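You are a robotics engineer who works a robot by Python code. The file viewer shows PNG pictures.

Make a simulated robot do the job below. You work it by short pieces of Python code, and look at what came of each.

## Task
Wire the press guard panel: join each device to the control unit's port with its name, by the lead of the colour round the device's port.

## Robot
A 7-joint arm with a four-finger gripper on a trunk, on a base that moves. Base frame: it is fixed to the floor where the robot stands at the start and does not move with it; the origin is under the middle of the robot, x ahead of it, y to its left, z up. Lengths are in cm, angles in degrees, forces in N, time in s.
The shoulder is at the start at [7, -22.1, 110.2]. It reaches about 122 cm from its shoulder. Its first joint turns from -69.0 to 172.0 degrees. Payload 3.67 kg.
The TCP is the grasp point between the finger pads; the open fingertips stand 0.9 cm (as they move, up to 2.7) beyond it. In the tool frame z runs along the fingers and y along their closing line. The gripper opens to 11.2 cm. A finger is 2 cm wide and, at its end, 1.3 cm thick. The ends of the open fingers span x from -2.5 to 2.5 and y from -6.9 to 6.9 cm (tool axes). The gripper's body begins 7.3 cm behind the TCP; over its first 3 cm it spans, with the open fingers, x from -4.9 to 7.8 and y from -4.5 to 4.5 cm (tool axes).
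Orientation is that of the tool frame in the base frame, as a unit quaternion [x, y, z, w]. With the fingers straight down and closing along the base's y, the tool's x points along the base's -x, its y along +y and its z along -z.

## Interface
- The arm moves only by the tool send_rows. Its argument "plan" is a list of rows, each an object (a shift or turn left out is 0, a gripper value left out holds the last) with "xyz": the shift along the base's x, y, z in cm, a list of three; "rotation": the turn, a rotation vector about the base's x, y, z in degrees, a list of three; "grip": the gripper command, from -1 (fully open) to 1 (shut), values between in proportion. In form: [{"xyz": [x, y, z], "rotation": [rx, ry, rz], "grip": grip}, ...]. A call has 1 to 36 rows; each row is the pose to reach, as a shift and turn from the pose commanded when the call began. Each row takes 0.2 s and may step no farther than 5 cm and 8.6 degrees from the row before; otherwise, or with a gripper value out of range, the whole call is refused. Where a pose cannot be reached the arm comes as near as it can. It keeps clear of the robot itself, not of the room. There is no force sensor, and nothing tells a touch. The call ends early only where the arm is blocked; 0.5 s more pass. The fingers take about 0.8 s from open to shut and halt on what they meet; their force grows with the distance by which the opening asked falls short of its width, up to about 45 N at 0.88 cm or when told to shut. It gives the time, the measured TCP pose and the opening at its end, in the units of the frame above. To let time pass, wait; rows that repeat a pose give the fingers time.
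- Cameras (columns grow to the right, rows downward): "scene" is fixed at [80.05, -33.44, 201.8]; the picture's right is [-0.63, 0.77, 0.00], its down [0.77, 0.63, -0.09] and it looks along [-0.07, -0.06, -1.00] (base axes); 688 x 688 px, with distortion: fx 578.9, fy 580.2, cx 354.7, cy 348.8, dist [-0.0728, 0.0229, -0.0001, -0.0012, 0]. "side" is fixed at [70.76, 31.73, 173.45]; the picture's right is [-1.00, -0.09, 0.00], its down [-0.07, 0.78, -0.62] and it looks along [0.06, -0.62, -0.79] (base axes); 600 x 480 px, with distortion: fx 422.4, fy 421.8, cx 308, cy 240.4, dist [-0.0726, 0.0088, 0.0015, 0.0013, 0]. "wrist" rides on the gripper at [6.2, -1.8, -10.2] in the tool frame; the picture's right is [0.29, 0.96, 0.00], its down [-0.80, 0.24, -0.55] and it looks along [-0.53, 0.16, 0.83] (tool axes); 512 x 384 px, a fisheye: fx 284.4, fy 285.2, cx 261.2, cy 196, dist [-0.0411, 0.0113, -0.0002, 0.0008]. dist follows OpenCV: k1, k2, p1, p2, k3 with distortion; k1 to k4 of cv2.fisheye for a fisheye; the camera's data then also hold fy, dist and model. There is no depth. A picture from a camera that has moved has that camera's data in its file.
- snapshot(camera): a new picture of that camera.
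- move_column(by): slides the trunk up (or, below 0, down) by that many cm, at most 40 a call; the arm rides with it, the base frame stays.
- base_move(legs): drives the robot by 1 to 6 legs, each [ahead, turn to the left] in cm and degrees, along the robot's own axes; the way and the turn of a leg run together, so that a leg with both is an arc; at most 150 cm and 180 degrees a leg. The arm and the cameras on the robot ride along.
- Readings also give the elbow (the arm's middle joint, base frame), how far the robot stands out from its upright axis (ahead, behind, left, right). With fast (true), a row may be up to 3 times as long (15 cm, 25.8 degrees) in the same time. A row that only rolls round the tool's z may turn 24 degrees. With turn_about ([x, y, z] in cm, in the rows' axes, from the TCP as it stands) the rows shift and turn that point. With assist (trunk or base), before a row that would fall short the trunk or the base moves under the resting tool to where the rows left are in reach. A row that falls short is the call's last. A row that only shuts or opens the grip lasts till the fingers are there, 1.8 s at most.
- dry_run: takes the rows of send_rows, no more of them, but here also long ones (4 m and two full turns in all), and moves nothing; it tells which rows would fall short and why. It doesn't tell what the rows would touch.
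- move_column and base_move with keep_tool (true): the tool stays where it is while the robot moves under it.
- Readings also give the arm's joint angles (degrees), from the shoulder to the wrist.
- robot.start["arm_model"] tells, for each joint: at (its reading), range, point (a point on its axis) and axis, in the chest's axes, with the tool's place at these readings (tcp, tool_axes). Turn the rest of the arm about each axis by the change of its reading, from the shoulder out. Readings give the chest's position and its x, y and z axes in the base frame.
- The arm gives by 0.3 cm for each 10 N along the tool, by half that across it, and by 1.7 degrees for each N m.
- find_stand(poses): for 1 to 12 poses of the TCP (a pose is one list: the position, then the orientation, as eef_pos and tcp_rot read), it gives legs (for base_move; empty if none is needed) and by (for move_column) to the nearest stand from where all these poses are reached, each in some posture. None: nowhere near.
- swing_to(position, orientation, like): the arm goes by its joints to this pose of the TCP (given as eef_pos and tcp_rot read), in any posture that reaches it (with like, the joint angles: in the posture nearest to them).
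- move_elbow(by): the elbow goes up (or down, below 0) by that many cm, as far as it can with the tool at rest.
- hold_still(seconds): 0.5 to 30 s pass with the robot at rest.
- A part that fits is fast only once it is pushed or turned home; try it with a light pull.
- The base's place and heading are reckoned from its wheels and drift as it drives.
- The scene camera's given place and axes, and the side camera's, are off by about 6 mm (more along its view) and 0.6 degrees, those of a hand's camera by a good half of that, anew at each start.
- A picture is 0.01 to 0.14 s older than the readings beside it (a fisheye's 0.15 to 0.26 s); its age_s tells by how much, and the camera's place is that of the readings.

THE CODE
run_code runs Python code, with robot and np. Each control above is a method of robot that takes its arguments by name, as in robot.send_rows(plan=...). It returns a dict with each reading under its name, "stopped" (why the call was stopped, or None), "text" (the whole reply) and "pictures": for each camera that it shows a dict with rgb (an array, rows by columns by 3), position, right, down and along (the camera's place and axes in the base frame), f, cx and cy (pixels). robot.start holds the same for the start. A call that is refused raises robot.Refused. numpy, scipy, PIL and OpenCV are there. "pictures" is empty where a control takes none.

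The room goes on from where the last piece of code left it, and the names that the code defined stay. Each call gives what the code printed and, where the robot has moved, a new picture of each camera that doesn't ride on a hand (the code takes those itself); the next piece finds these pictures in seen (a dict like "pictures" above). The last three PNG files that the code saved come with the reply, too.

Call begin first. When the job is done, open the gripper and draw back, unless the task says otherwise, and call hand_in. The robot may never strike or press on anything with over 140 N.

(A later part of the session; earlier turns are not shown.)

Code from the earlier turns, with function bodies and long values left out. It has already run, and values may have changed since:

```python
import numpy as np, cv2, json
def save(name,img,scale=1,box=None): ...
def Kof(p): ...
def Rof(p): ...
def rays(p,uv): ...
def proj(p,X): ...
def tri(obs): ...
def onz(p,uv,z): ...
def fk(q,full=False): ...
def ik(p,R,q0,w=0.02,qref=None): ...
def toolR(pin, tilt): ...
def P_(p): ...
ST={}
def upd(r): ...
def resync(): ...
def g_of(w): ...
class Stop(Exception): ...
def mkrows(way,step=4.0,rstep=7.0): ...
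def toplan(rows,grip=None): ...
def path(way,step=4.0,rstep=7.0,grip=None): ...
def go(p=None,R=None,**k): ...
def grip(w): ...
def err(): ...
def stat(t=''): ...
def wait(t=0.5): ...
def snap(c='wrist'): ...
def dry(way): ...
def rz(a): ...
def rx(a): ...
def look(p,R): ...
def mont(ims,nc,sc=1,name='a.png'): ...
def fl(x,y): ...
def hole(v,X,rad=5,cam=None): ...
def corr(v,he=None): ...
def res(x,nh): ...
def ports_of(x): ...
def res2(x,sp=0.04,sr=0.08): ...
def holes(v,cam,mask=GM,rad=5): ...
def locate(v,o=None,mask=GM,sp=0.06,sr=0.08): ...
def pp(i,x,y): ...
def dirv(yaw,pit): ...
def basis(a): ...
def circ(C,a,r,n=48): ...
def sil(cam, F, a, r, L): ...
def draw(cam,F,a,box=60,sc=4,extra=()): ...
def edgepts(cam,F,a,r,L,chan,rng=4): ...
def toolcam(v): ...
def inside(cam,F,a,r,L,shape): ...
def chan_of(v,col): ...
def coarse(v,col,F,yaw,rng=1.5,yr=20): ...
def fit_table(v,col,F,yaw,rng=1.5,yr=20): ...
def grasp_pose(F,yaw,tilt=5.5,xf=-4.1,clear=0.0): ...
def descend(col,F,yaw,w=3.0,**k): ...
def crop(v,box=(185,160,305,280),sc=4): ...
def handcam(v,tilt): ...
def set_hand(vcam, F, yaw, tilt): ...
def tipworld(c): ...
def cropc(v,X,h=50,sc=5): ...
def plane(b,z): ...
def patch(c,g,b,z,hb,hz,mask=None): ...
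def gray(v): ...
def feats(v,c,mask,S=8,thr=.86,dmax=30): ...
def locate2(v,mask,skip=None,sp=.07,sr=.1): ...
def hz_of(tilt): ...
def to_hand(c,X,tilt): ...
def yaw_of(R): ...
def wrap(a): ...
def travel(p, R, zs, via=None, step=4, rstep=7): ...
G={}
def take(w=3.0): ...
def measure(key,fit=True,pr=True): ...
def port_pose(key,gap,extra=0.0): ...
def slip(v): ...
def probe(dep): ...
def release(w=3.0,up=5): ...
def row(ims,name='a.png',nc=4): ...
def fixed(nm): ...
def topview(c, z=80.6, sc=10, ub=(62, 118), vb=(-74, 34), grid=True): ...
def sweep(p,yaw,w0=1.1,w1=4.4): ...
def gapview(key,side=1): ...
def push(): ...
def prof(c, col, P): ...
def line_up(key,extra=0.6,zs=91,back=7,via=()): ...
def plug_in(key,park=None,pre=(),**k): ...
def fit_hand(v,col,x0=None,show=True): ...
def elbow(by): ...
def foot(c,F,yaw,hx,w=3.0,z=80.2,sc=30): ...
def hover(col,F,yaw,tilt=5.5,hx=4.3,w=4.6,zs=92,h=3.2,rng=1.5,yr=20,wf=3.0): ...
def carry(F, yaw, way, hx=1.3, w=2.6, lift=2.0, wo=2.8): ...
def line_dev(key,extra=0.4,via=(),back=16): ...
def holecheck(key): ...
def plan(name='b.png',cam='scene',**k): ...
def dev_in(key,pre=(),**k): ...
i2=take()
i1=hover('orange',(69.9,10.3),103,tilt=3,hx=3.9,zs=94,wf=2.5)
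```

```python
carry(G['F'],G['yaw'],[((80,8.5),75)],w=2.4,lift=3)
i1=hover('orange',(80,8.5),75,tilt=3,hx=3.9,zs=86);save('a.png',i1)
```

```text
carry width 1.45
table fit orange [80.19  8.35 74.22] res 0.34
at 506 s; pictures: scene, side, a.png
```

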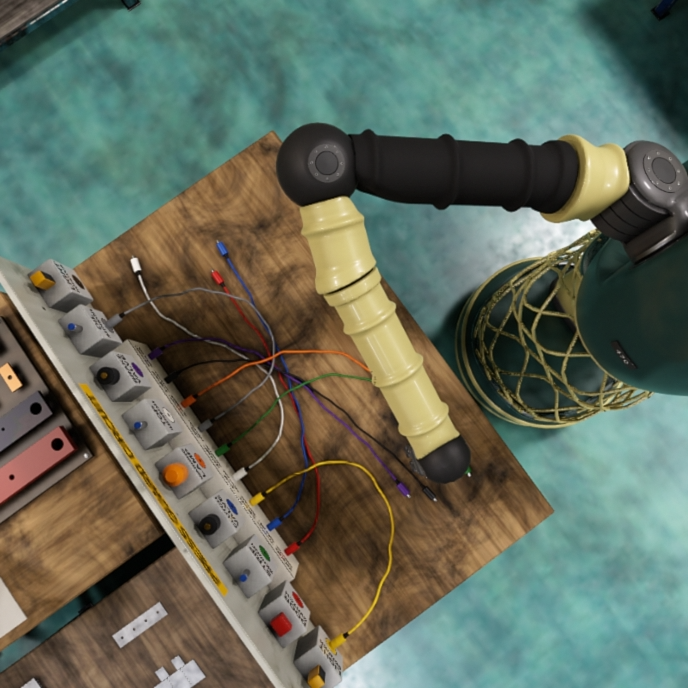

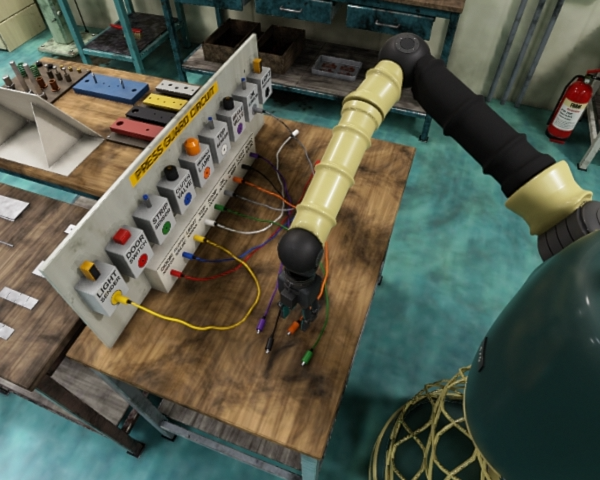

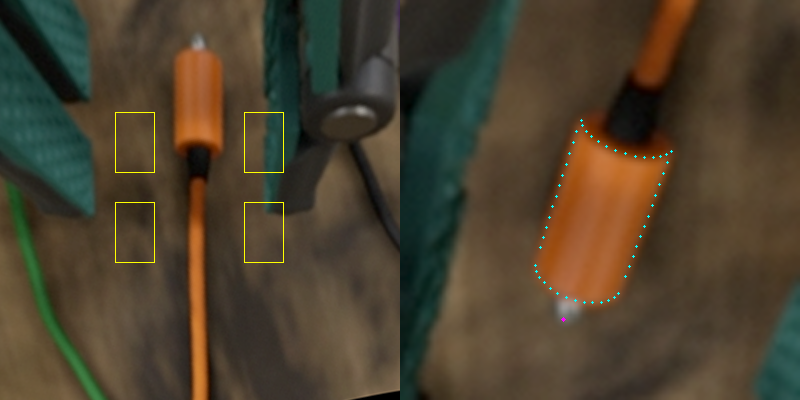

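```python
i2=take();row([i2],'b.png')
dev_in(('d','orange'),via=[((79,2,97),65),((85,-10,102),30)])
path([((84,0,104),toolR(dirv(45,0),3))])
```

```text
table fit orange [80.2   8.31 73.78] res 0.35
 in hand frame [ 3.72  0.28 -2.85] dyaw -0.4
table fit orange [80.25  8.4  73.59] res 0.33
 touch err 0.27 height over touch 0.1
 prior [ 3.83  0.14 -2.23  0.    0.  ]
 width 1.48 1.48
hand fit [ 3.93  0.16 -2.23  0.3   0.05] res 0.32
hand fit [ 3.92  0.13 -2.23 -0.62 -0.13] res 0.15
  n 46 res 0.07 tip [-2.34  0.08  0.15] axis [-0.1  0.4] err [ 0.    0.08  0.12 -0.15 -0.08  0.14] w 1.48
  slip (np.float64(0.10000000000000075), np.float64(0.8606861147886747))
  n 58 res 0.07 tip [-1.04 -0.07 -0.04] axis [-0.1  0.4] err [ 0.15  0.18  0.09 -0.15 -0.08  0.14] w 1.48
 hole off px [-0.03 -0.11]
  cmd 0.50 depth 0.37 slip 0.00(0.97) lat [-0.03 -0.01] err [-0.1   0.01  0.07 -0.28  0.01  0.02] w 1.48 n 48
  cmd 1.15 depth 0.92 slip 0.00(0.98) lat [-0.03 -0.02] err [-0.07  0.11  0.07 -0.19  0.26  0.02] w 1.48 n 39
  cmd 1.23 depth 0.95 slip -0.02(0.98) lat [-0.03 -0.01] err [-0.09  0.12  0.07 -0.19  0.26  0.02] w 1.48 n 39
  cmd 1.36 depth 0.97 slip -0.02(0.98) lat [-0.03 -0.02] err [-0.32  0.08  0.14 -0.21  0.37  0.14] w 1.48 n 39
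  cmd 1.49 depth 0.98 slip -0.02(0.98) lat [-0.02 -0.01] err [-0.43  0.09  0.16 -0.34  0.47  0.13] w 1.48 n 38
  HOME
at 533 s; pictures: scene, side, b.png, a.png
```

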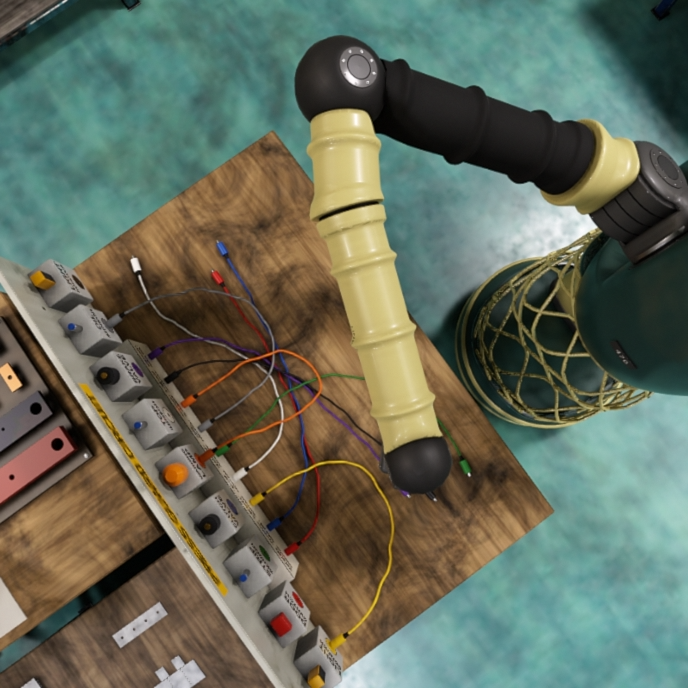

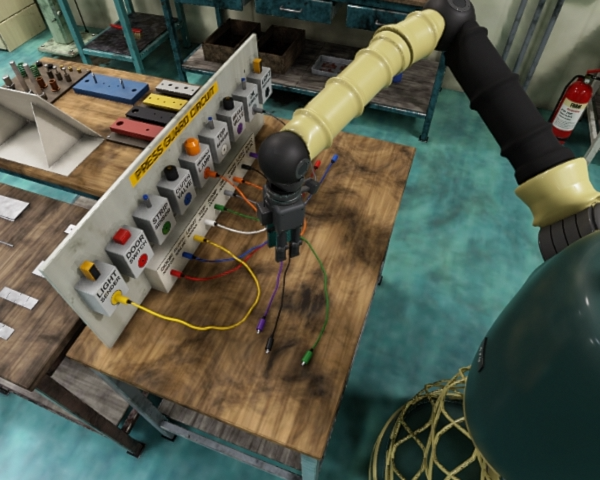

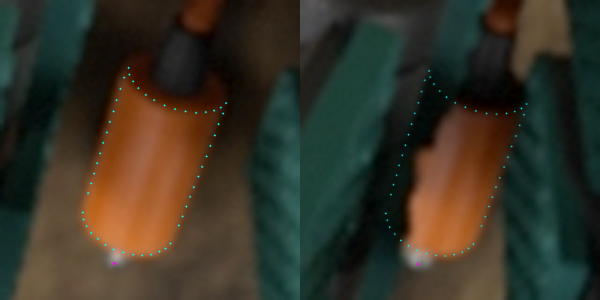

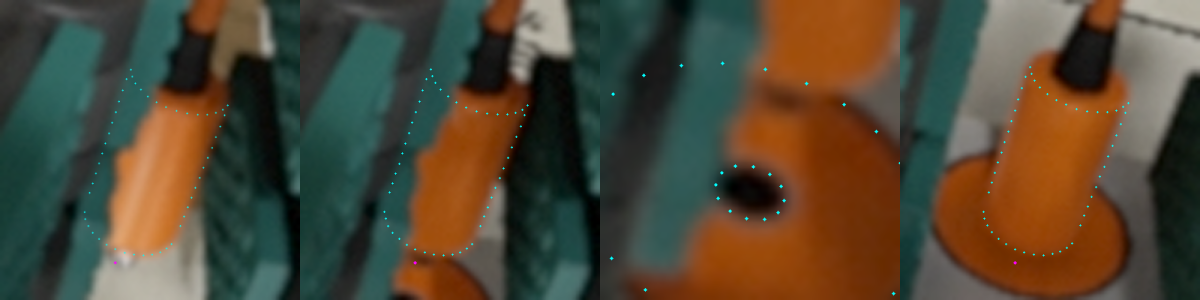

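```python
AIM=np.array([0,-.05,-.03])
i1=hover('green',(74.9,14),77,tilt=3,hx=3.9,zs=94);i2=take();row([i1,i2],'b.png')
dev_in(('d','green'),via=[((76,8,97),65),((85,4,102),30)])
path([((86,25,108),toolR(dirv(45,0),3))])
```

```text
table fit green [74.43 14.39 79.48] res 0.21
table fit green [74.58 14.37 79.37] res 0.18
 in hand frame [ 3.6   0.31 -2.88] dyaw -0.1
table fit green [74.54 14.41 79.06] res 0.15
 touch err 0.26 height over touch 0.09
 prior [ 3.86  0.08 -2.23  0.    0.  ]
 width 1.49 1.49
hand fit [ 3.96  0.11 -2.23 -0.07  0.02] res 0.08
hand fit [ 3.96  0.11 -2.23 -0.23  0.03] res 0.14
  n 42 res 0.06 tip [-2.39  0.07  0.09] axis [0.  0.3] err [ 0.09 -0.01  0.09 -0.03 -0.07  0.03] w 1.45
  slip (np.float64(0.06000000000000072), np.float64(0.8731423275787492))
  n 47 res 0.07 tip [-1.05  0.05 -0.05] axis [-0.   0.4] err [ 0.1   0.2  -0.06 -0.03 -0.07  0.03] w 1.45
  n 52 res 0.08 tip [-0.99 -0.03 -0.04] axis [-0.   0.4] err [ 0.09  0.15 -0.02 -0.03 -0.07  0.03] w 1.45
 hole off px [ 0.08 -0.08]
  cmd 0.50 depth 0.28 slip -0.06(0.98) lat [-0.03 -0.02] err [0.06 0.13 0.07 0.05 0.17 0.15] w 1.45 n 47
  cmd 1.15 depth 0.81 slip -0.04(0.97) lat [-0.03 -0.02] err [-0.27  0.15  0.05 -0.09  0.39  0.03] w 1.45 n 41
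  cmd 1.34 depth 0.96 slip -0.04(0.96) lat [-0.03 -0.01] err [-0.1   0.1   0.04  0.01  0.51  0.15] w 1.45 n 39
  cmd 1.47 depth 0.97 slip -0.04(0.97) lat [-0.03 -0.01] err [-0.22  0.1   0.05 -0.01  0.63  0.15] w 1.45 n 36
  HOME
at 563 s; pictures: scene, side, b.png, a.png
```

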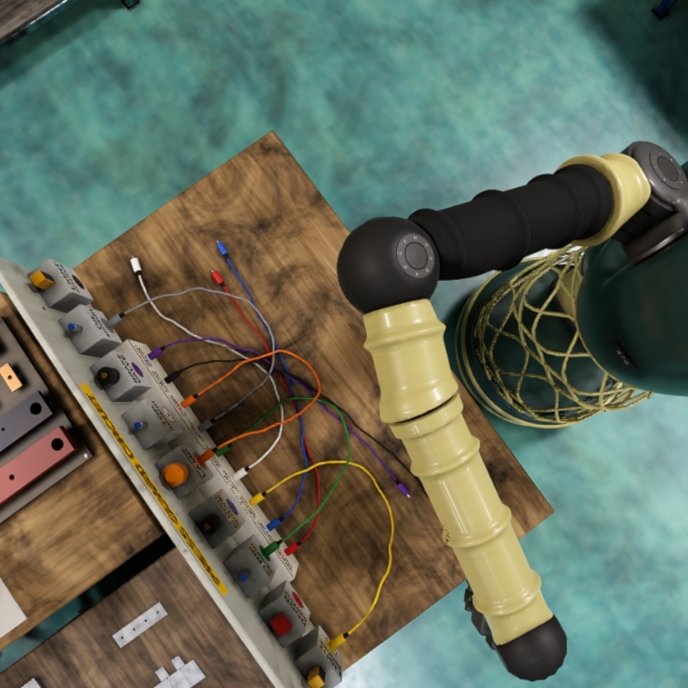

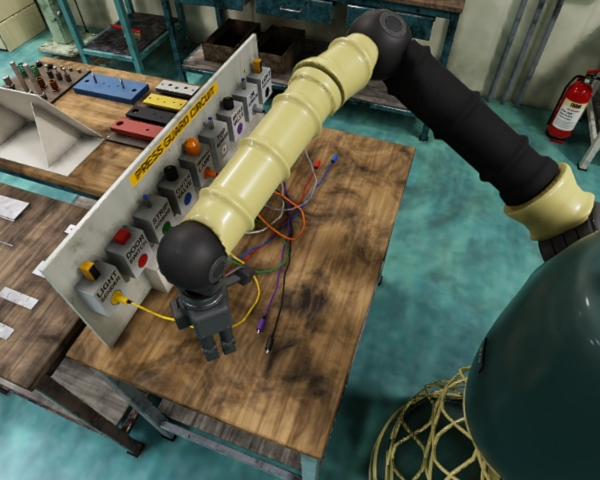

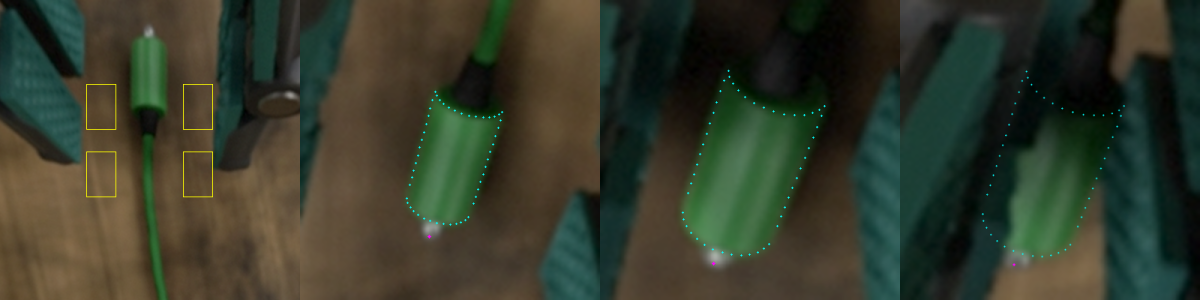

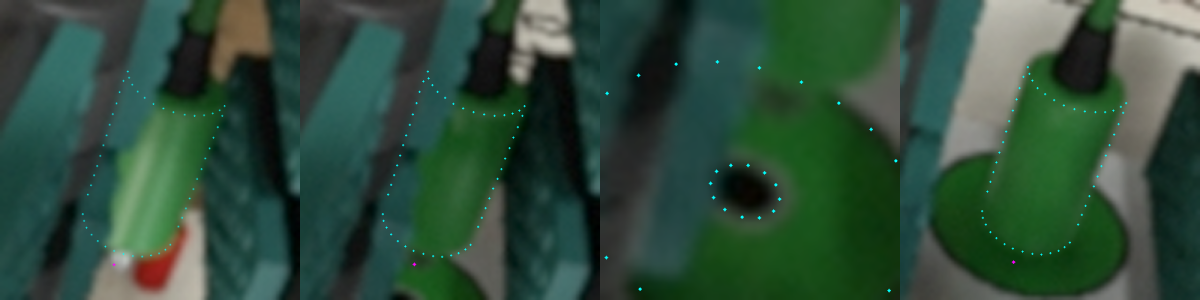

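```python
c=plan(sc=14,vb=(-72,18))
```

```text
at 563 s; pictures: b.png
```

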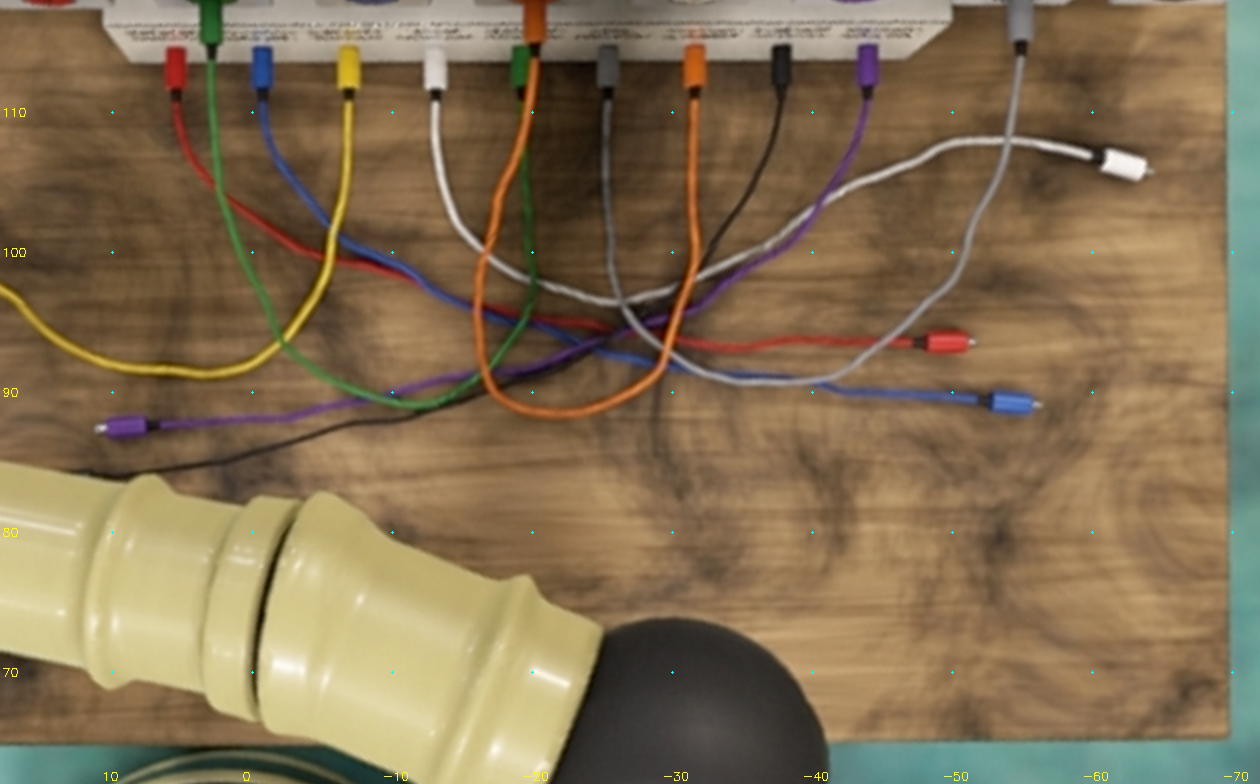

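```python
def spot(col,F,yaw,rev=True,zs=92,w=4.6,**k):
    a=dirv(yaw,0);p=np.r_[(np.r_[F[:2],0]-a*1.4)[:2],79.97+2.7+3.4];G.update(tilt=0)
    grip(w);travel(p,toolR(-a if rev else a,0),zs);wait();c=corr(snap());F,yaw=fit_table(c,col,F,yaw,**k)
    return F,yaw,np.hstack([foot(c,F,yaw,1.4,2.6),draw(c,F,dirv(yaw,0),50,4)])
def carry_rev(F,yaw,way,**k):
    fl_=lambda F,y:(np.r_[F[:2],0]-dirv(y,0)*2.8,wrap(y+180))
    carry(*fl_(F,yaw),[fl_(q[0],q[1])+tuple(q[2:]) for q in way],hx=1.4,**k)
path([((78,-10,104),toolR(dirv(70,0),0)),((80,-50,100),toolR(dirv(87,0),0))])
F,yaw,i1=spot('blue',(89.1,-55.8),-93,zs=96);stat()
carry_rev(F,yaw,[((79,-49),-115),((71,-37),-122),((69.5,-31),-118)])
F,yaw,i2=spot('red',(93.6,-51.1),-90,zs=90);stat()
row([i1,i2])
```

```text
table fit blue [ 89.08 -55.75 -95.06] res 0.29
 p [ 89.32 -54.24  86.08] err [ 0.14  0.16  0.01  0.25 -0.06  0.45] w 4.64 q [110.  78.  61.  94. -86. -80. -73.]
 carry width 1.49
table fit red [ 93.51 -51.08 -89.19] res 0.36
 p [ 93.61 -49.61  86.15] err [ 0.01  0.09  0.08  0.23  0.11 -0.16] w 4.55 q [108.  72.  61.  92. -84. -78. -72.]
at 587 s; pictures: scene, side, a.png
```

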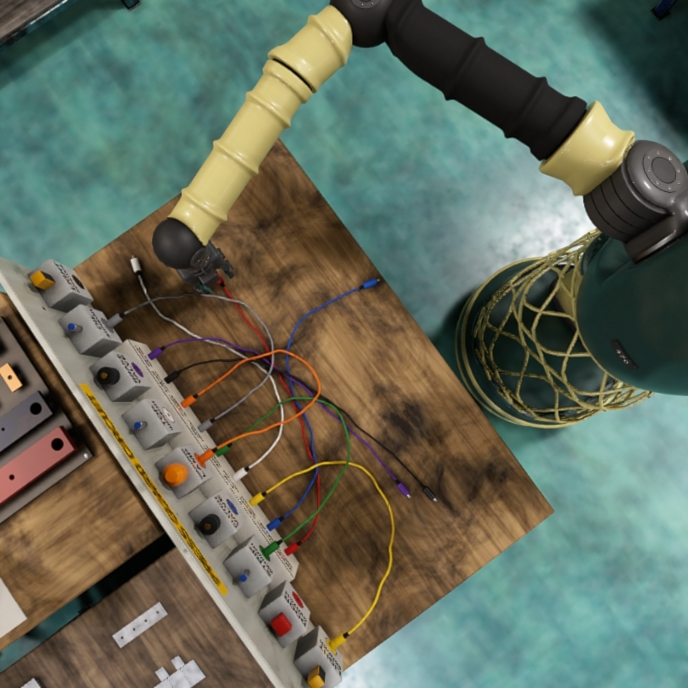

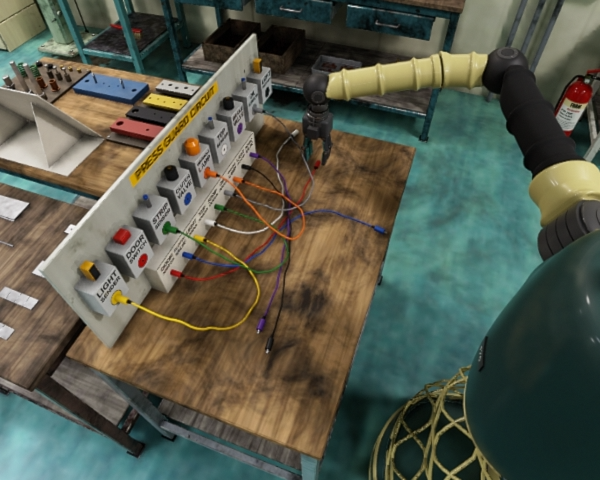

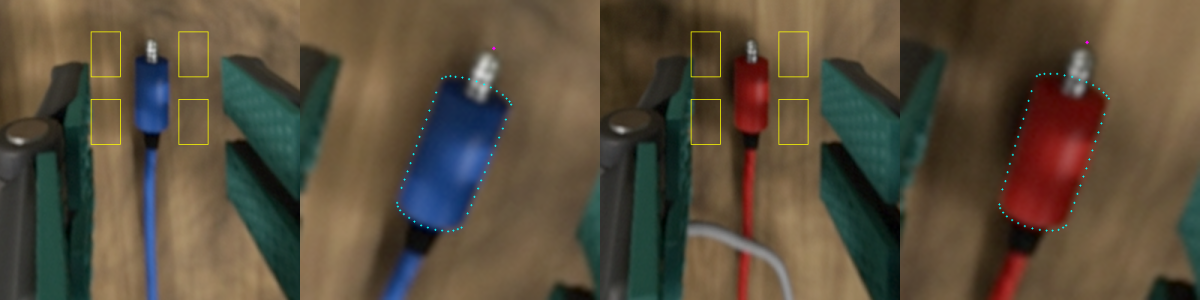

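```python
carry_rev(F,yaw,[((85,-48),-112),((77.5,-42),-125)])
path([((84,-60,88),toolR(dirv(70,0),0))])
F,yaw,i1=spot('white',(106,-63.7),-103,zs=88);stat()
save('a.png',i1)
```

```text
carry width 1.47
table fit white [ 105.85  -63.48 -106.04] res 0.18
 p [106.36 -62.14  86.12] err [0.05 0.19 0.05 0.32 0.17 0.22] w 4.57 q [100.  57.  63.  55. -75. -79. -82.]
at 603 s; pictures: scene, side, a.png
```

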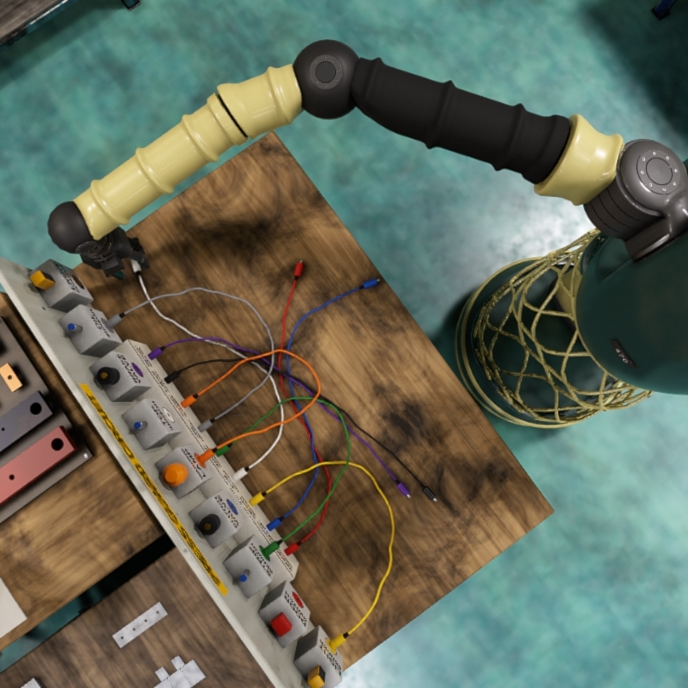

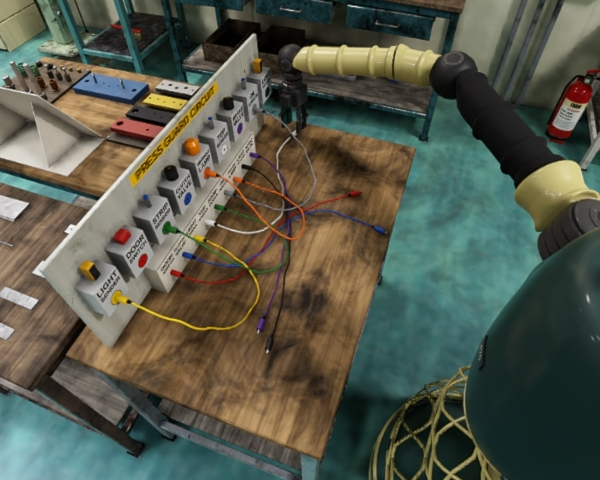

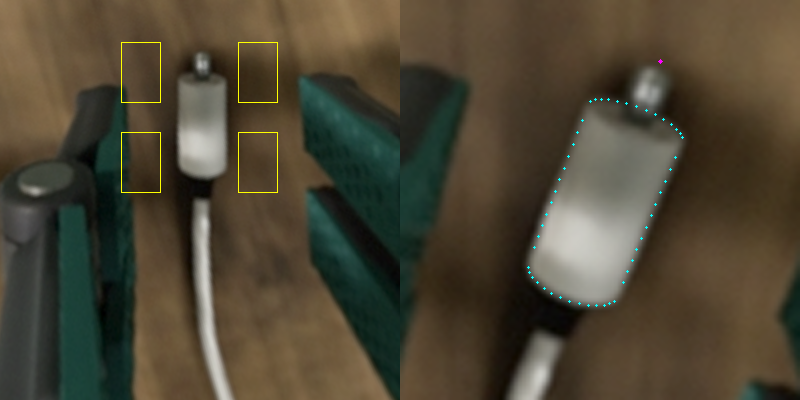

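```python
carry_rev(F,yaw,[((96,-63),-110),((85,-59),-120),((76,-53),-128)])
path([(ST['cp']*[1,1,0]+[0,0,98],None),((76,-20,100),toolR(dirv(0,0),0)),((80,10,98),toolR(dirv(-80,0),0))])
F,yaw,i1=spot('black',(83.6,14.4),97,zs=94);stat();save('a.png',i1)
```

```text
carry width 1.55
table fit black [83.44 14.19 97.03] res 0.34
 p [83.9  13.11 86.1 ] err [0.13 0.1  0.03 0.16 0.03 0.32] w 4.56 q [108.  24.  64. 114. -82. -67. 167.]
at 622 s; pictures: scene, side, a.png
```

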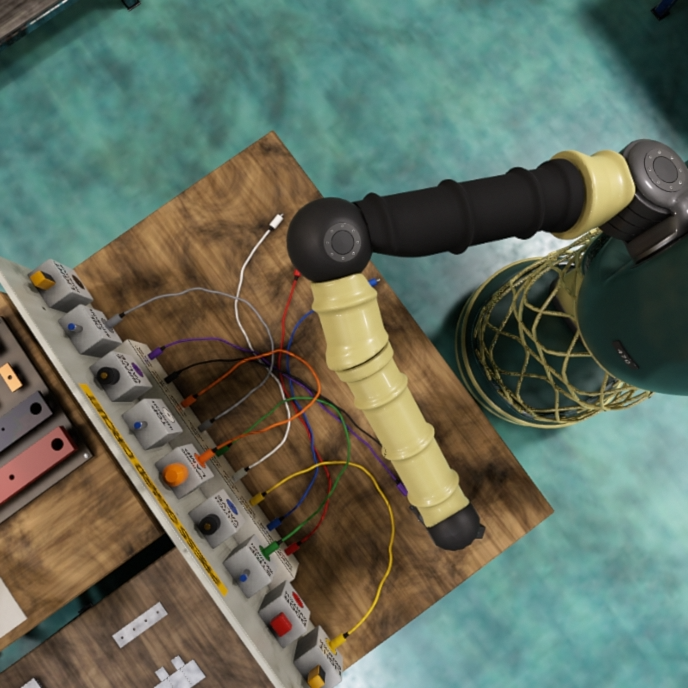

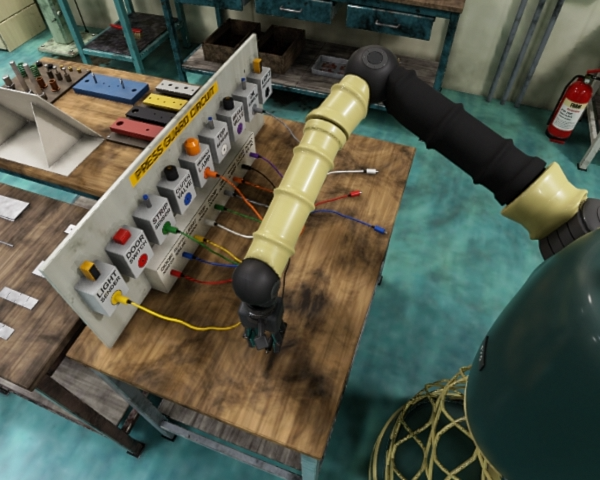

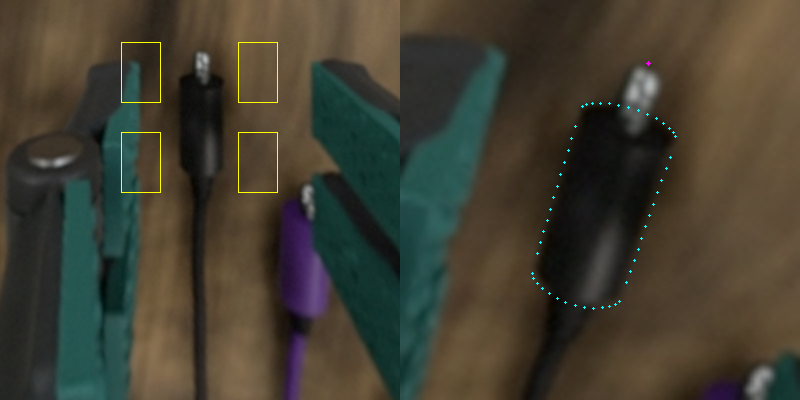

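```python
def revpose(F,y,h):
    a=dirv(y,0);return np.r_[(np.r_[F[:2],0]-a*1.4)[:2],82.8+h],toolR(-a,0)
wayB=[((74,5),120,3),((68,-8),145,5),((66,-20),165,10),((65,-33),185,16),((66,-48),205,17),((74,-62),235,13),((85,-66),255,5)]
rows=mkrows([revpose(*q) for q in wayB],6,12);print(len(rows))
print(robot.dry_run(plan=toplan(rows))['text'])
```

```text
21
every row is in reach
at 622 s; pictures: scene, side
```

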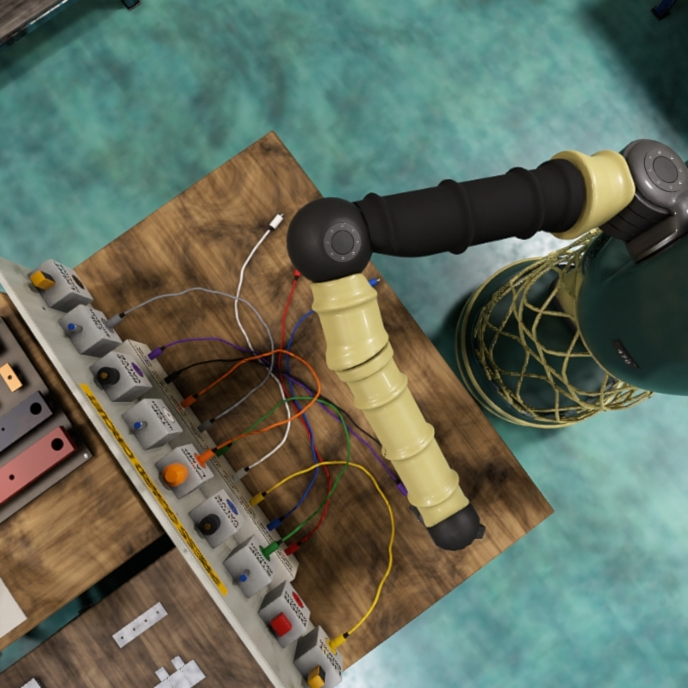

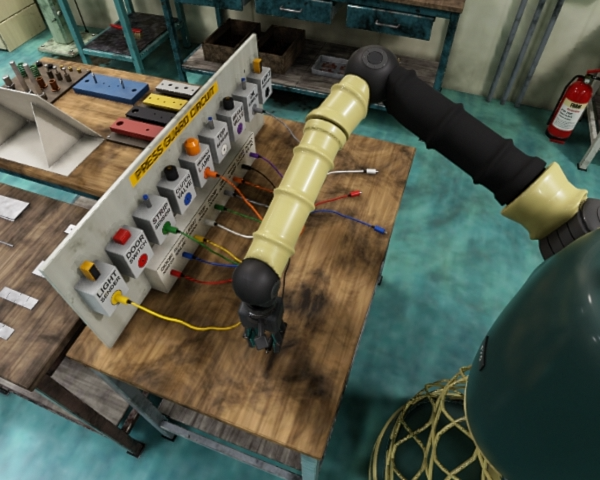

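```python
def revpose(F,y,h):
    a=dirv(y,0);return np.r_[(np.r_[F[:2],0]-a*1.4+np.array([-a[1],a[0],0])*.15)[:2],82.79+h],toolR(-a,0)
def grab(pose,F,yaw,w=2.5):
    grip(w);path([pose(F,yaw,3.2),pose(F,yaw,0)],step=1.2);wait();e=err()[2]
    if e>.3:go(*pose(F,yaw,3.2));raise Stop('fingers stand on something %.2f'%e)
    grip(1.85);print(' width',grip(0));go(*pose(F,yaw,2),step=1)
def putdown(pose,F,yaw,wo=2.6):
    go(*pose(F,yaw,.08),step=1);grip(1.9);grip(wo);go(ST['cp']+[0,0,3.2],step=1.5)
grab(revpose,F,yaw)
path([revpose(*q) for q in wayB[:4]],step=2,rstep=5);stat()
```

```text
width 1.51
 p [ 66.42 -32.92  98.73] err [ 0.01  0.1  -0.06 -0.23 -0.04  0.06] w 1.51 q [ 136.   92.   57.  137.  -82. -100.   41.]
at 633 s; pictures: scene, side
```

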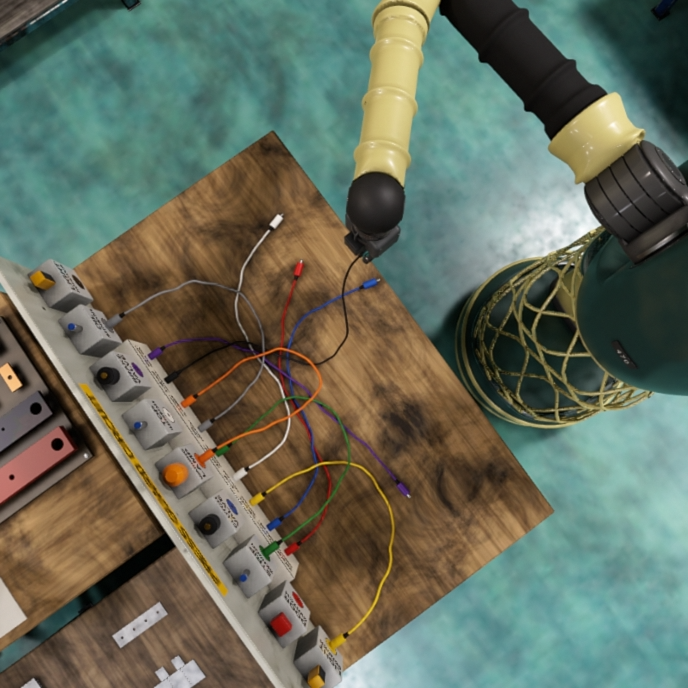

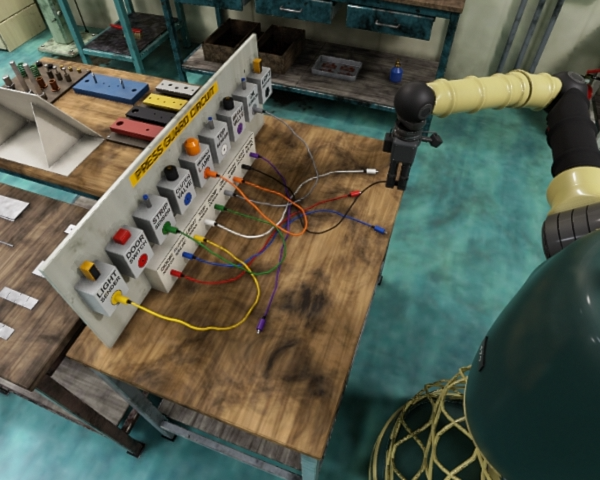

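```python
path([revpose(*q) for q in [((61,-48),200,15),((61,-62),212,13),((68,-72),230,12)]],step=2,rstep=5);stat()
```

```text
p [ 69.15 -70.82  94.83] err [ 0.14  0.2   0.04 -0.04 -0.16  0.34] w 1.51 q [ 118.  103.   74.  101.  -95. -102.  -52.]
at 638 s; pictures: scene, side
```

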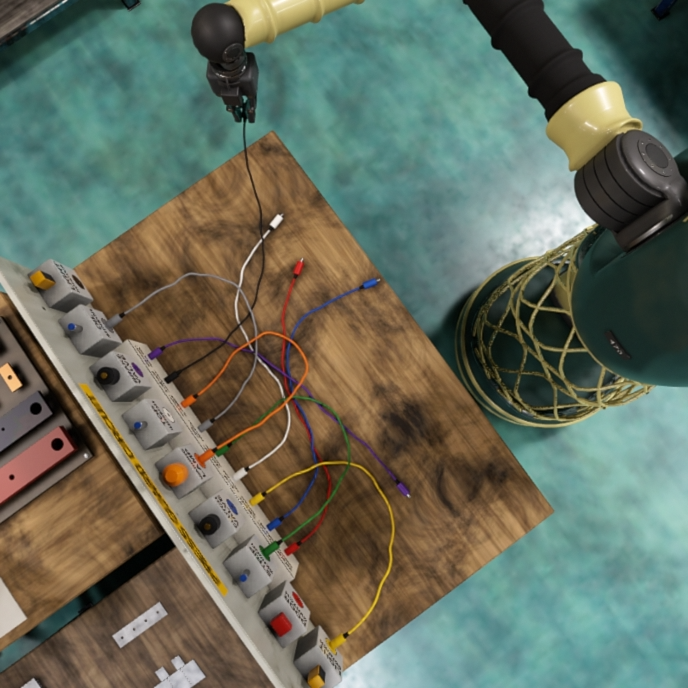

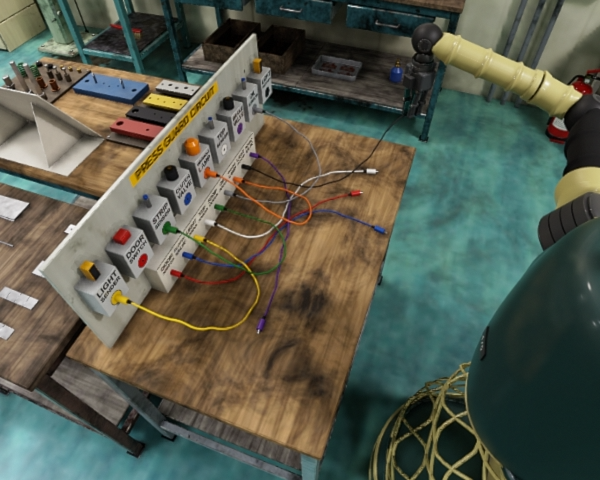

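```python
path([revpose(*q) for q in [((80,-76),270,9),((92,-71),305,6),((99,-64),325,2)]],step=2,rstep=5);stat()
putdown(revpose,(99,-64),325)
path([((90,-66,95),None),((85,-66,97),toolR(dirv(55,0),0)),((90,-64,95),toolR(dirv(-35,0),3))])
c=fixed('side');save('b.png',topview(c,sc=24,ub=(84,112),vb=(-72,-44)))
```

```text
p [ 98.   -63.28  84.51] err [ 0.06 -0.21 -0.28  0.36  0.05  0.16] w 1.51 q [ 105.   68.   60.   70.  -79.  -77. -145.]
at 657 s; pictures: scene, side, b.png
```

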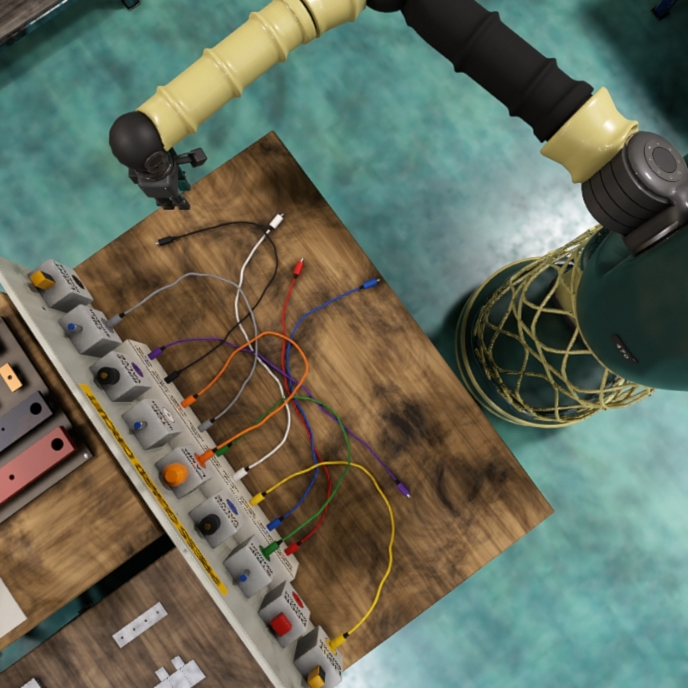

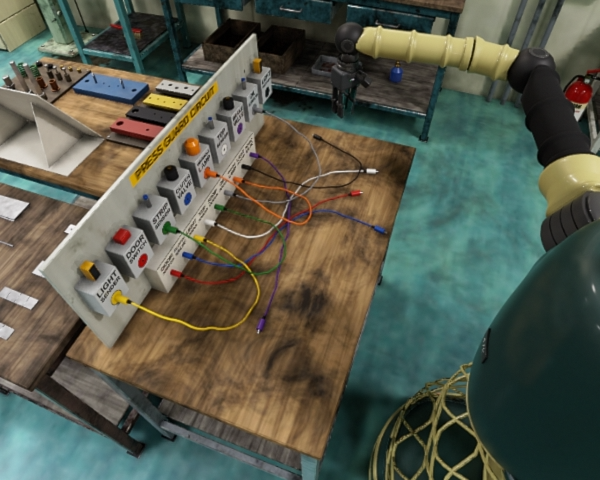

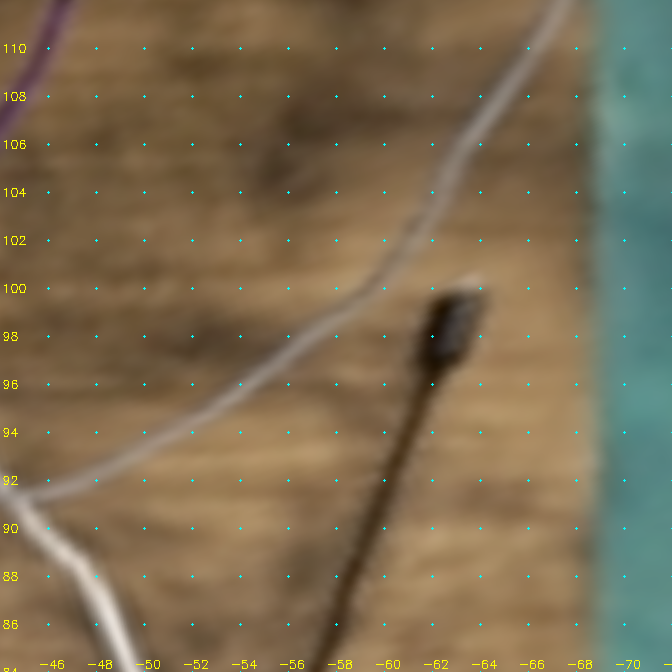

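```python
i1=hover('black',(99.7,-63.6),-21,tilt=3,hx=3.9,zs=92);i2=take();row([i1,i2],'b.png')
i3=line_dev(('d','black'),via=[((94,-62,96),-15)],back=14);i4,off=holecheck(('d','black'));save('a.png',np.hstack([i3,i4]))
```

```text
table fit black [ 99.24 -63.26 -17.47] res 0.27
table fit black [ 99.48 -63.26 -17.34] res 0.17
 in hand frame [ 4.2  -0.02 -3.06] dyaw 0.1
table fit black [ 99.34 -63.32 -17.25] res 0.27
 touch err 0.3 height over touch 0.13
 prior [ 3.75  0.02 -2.23  0.    0.  ]
 width 1.52 1.52
hand fit [ 3.87  0.11 -2.23  0.59 -0.1 ] res 0.16
hand fit [ 3.87  0.11 -2.23  0.69  0.08] res 0.2
  n 11 res 0.05 tip [-2.32  0.23  0.1 ] axis [0.6 0.4] err [ 0.12  0.19 -0.03 -0.05  0.16  0.25] w 1.47
  slip (np.float64(6.661338147750939e-16), np.float64(0.9885657503698206))
  n 19 res 0.06 tip [-1.04 -0.1   0.  ] axis [0.6 0.4] err [ 0.2   0.21  0.09 -0.05  0.16  0.25] w 1.47
  n 19 res 0.08 tip [-1.02 -0.05 -0.01] axis [0.6 0.4] err [ 0.13  0.09  0.07 -0.05  0.16  0.25] w 1.47
 hole off px [-1.02 -1.  ]
at 676 s; pictures: scene, side, b.png, a.png
```

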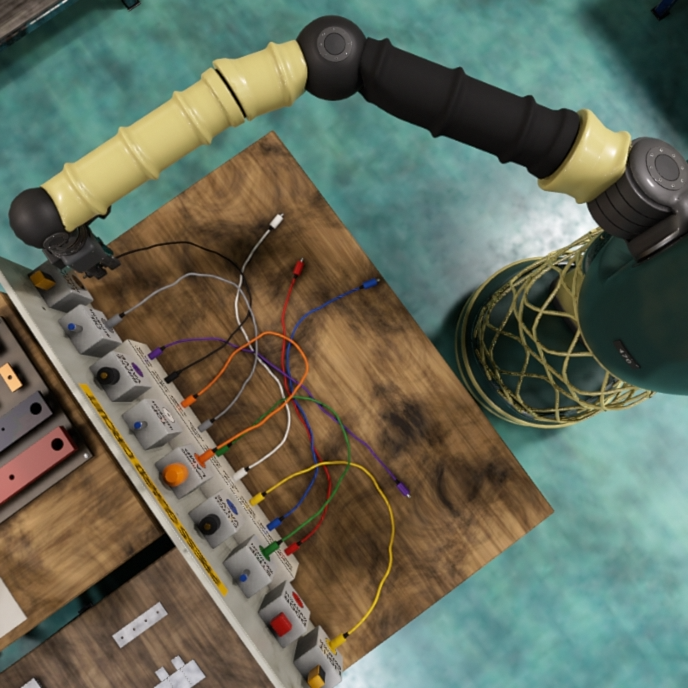

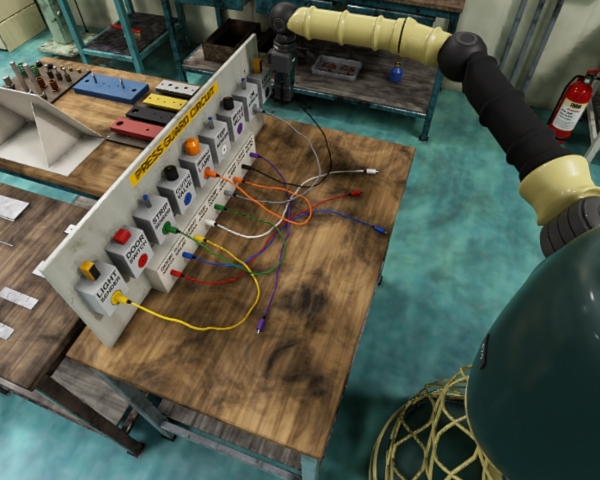

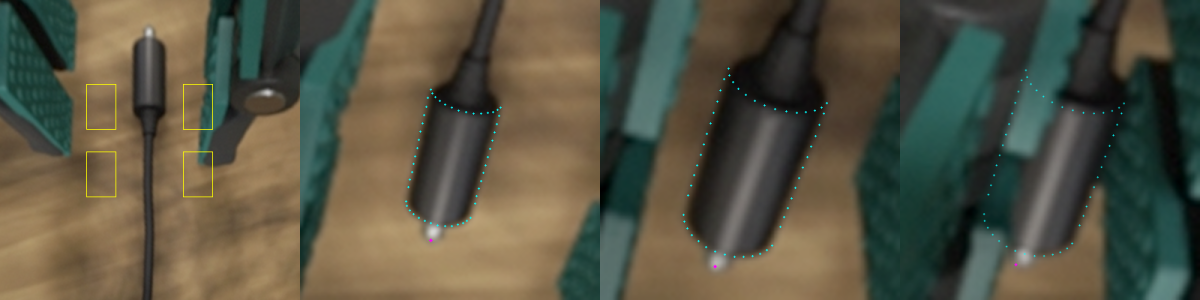

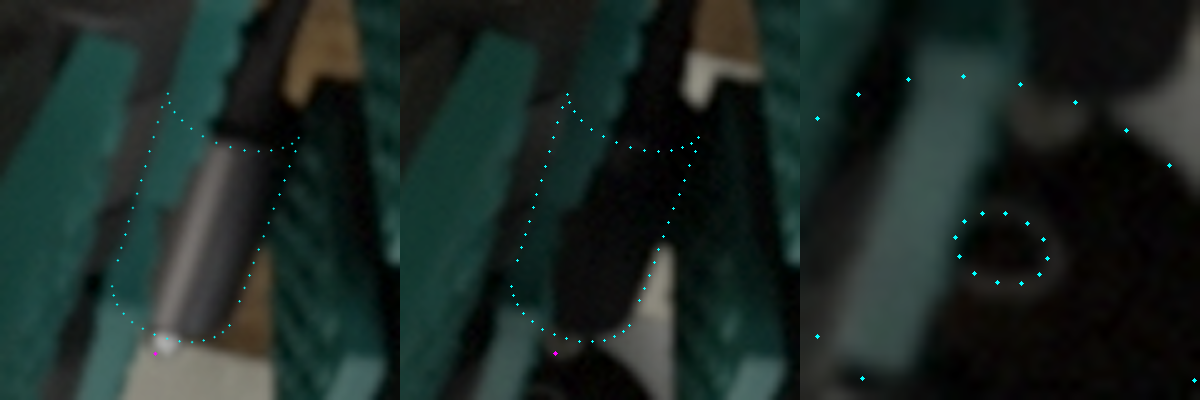

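```python
dd=push()
if dd>.85:
    i5=release(up=4.5);go(ST['cp']+[-8,0,2],step=3)
    path([((82,-35,106),toolR(dirv(0,0),0)),((82,0,102),toolR(dirv(-70,0),0))])
    F,yaw,i1=spot('purple',(87.4,10.5),92,zs=96);stat();row([i5,i1])
```

```text
cmd 0.50 depth 0.35 slip 0.00(1.00) lat [-0.02 -0.04] err [ 0.03  0.32  0.12 -0.05  0.16  0.25] w 1.47 n 16
  cmd 1.15 depth 0.90 slip 0.00(1.00) lat [-0.01 -0.06] err [-0.09  0.21  0.05  0.02  0.52  0.36] w 1.47 n 11
  cmd 1.25 depth 0.98 slip 0.00(1.00) lat [-0.04 -0.03] err [-0.17  0.23  0.09  0.14  0.42  0.48] w 1.47 n 10
  cmd 1.38 depth 1.03 slip 0.00(1.00) lat [-0.01 -0.05] err [-0.23  0.22  0.15  0.1   0.76  0.36] w 1.47 n 10
  cmd 1.51 depth 1.02 slip -0.02(1.00) lat [-0.01 -0.05] err [-0.35  0.22  0.16  0.09  0.87  0.36] w 1.47 n 10
  HOME
table fit purple [87.4  10.39 93.78] res 0.23
 p [87.52  9.05 86.12] err [ 0.07 -0.05  0.05 -0.09  0.07  0.36] w 4.64 q [108.  27.  62. 111. -81. -66. 165.]
at 695 s; pictures: scene, side, a.png
```

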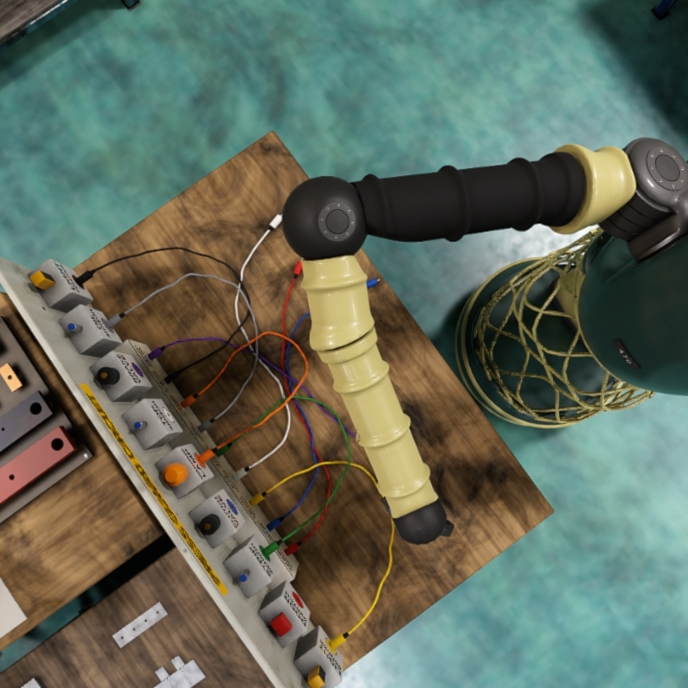

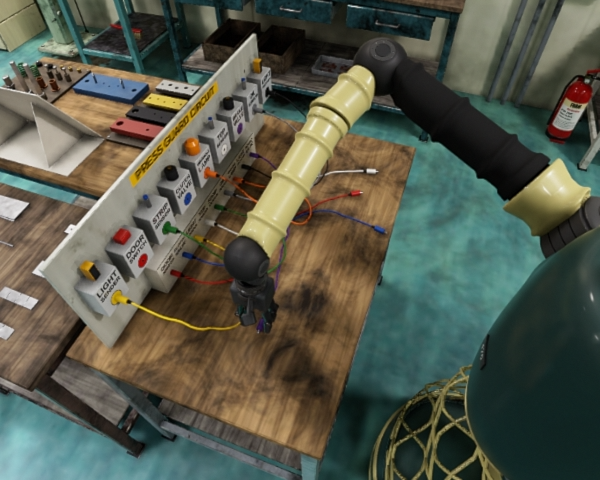

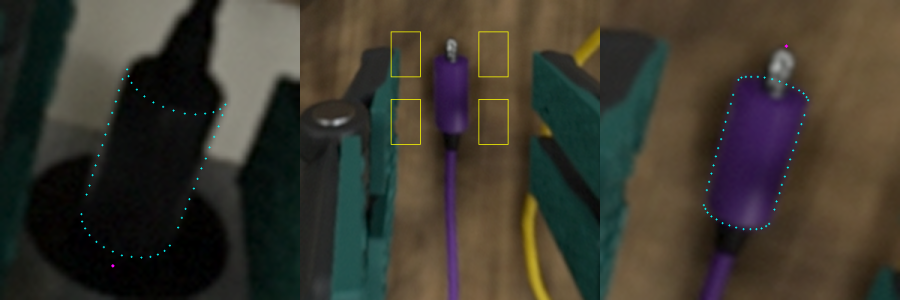

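```python
path([((80,8,97),None),((78,6,97),toolR(dirv(0,0),0)),((82,6,95),toolR(dirv(90,0),3))])
i1=hover('purple',F,yaw,tilt=3,hx=3.9,zs=92);i2=take();row([i1,i2],'b.png')
def fwdpose(F,y,h):
    a=dirv(y,0);return np.r_[(np.r_[F[:2],0]-a*3.9)[:2],82.8+h],toolR(a,3)
path([fwdpose(*q) for q in [((74,-1),125,3),((66,-15),150,7),((62,-33),172,16),((59,-50),185,16),((59,-58),190,15)]],step=2,rstep=5);stat()
```

```text
table fit purple [87.35 10.27 94.05] res 0.2
table fit purple [87.38 10.35 94.2 ] res 0.17
 in hand frame [ 3.78  0.4  -2.78] dyaw 0.1
table fit purple [87.26 10.32 94.06] res 0.18
 touch err 0.18 height over touch 0.01
 prior [ 3.85  0.11 -2.23  0.    0.  ]
 width 1.5 1.5
hand fit [ 3.96  0.1  -2.23 -0.14 -0.01] res 0.06
 p [ 62.94 -54.49  98.2 ] err [ 0.1   2.83  0.4   0.26  0.16 -1.73] w 1.54 q [ 120.  107.   75.  122.  -90. -110. -172.]
at 719 s; pictures: scene, side, b.png
```

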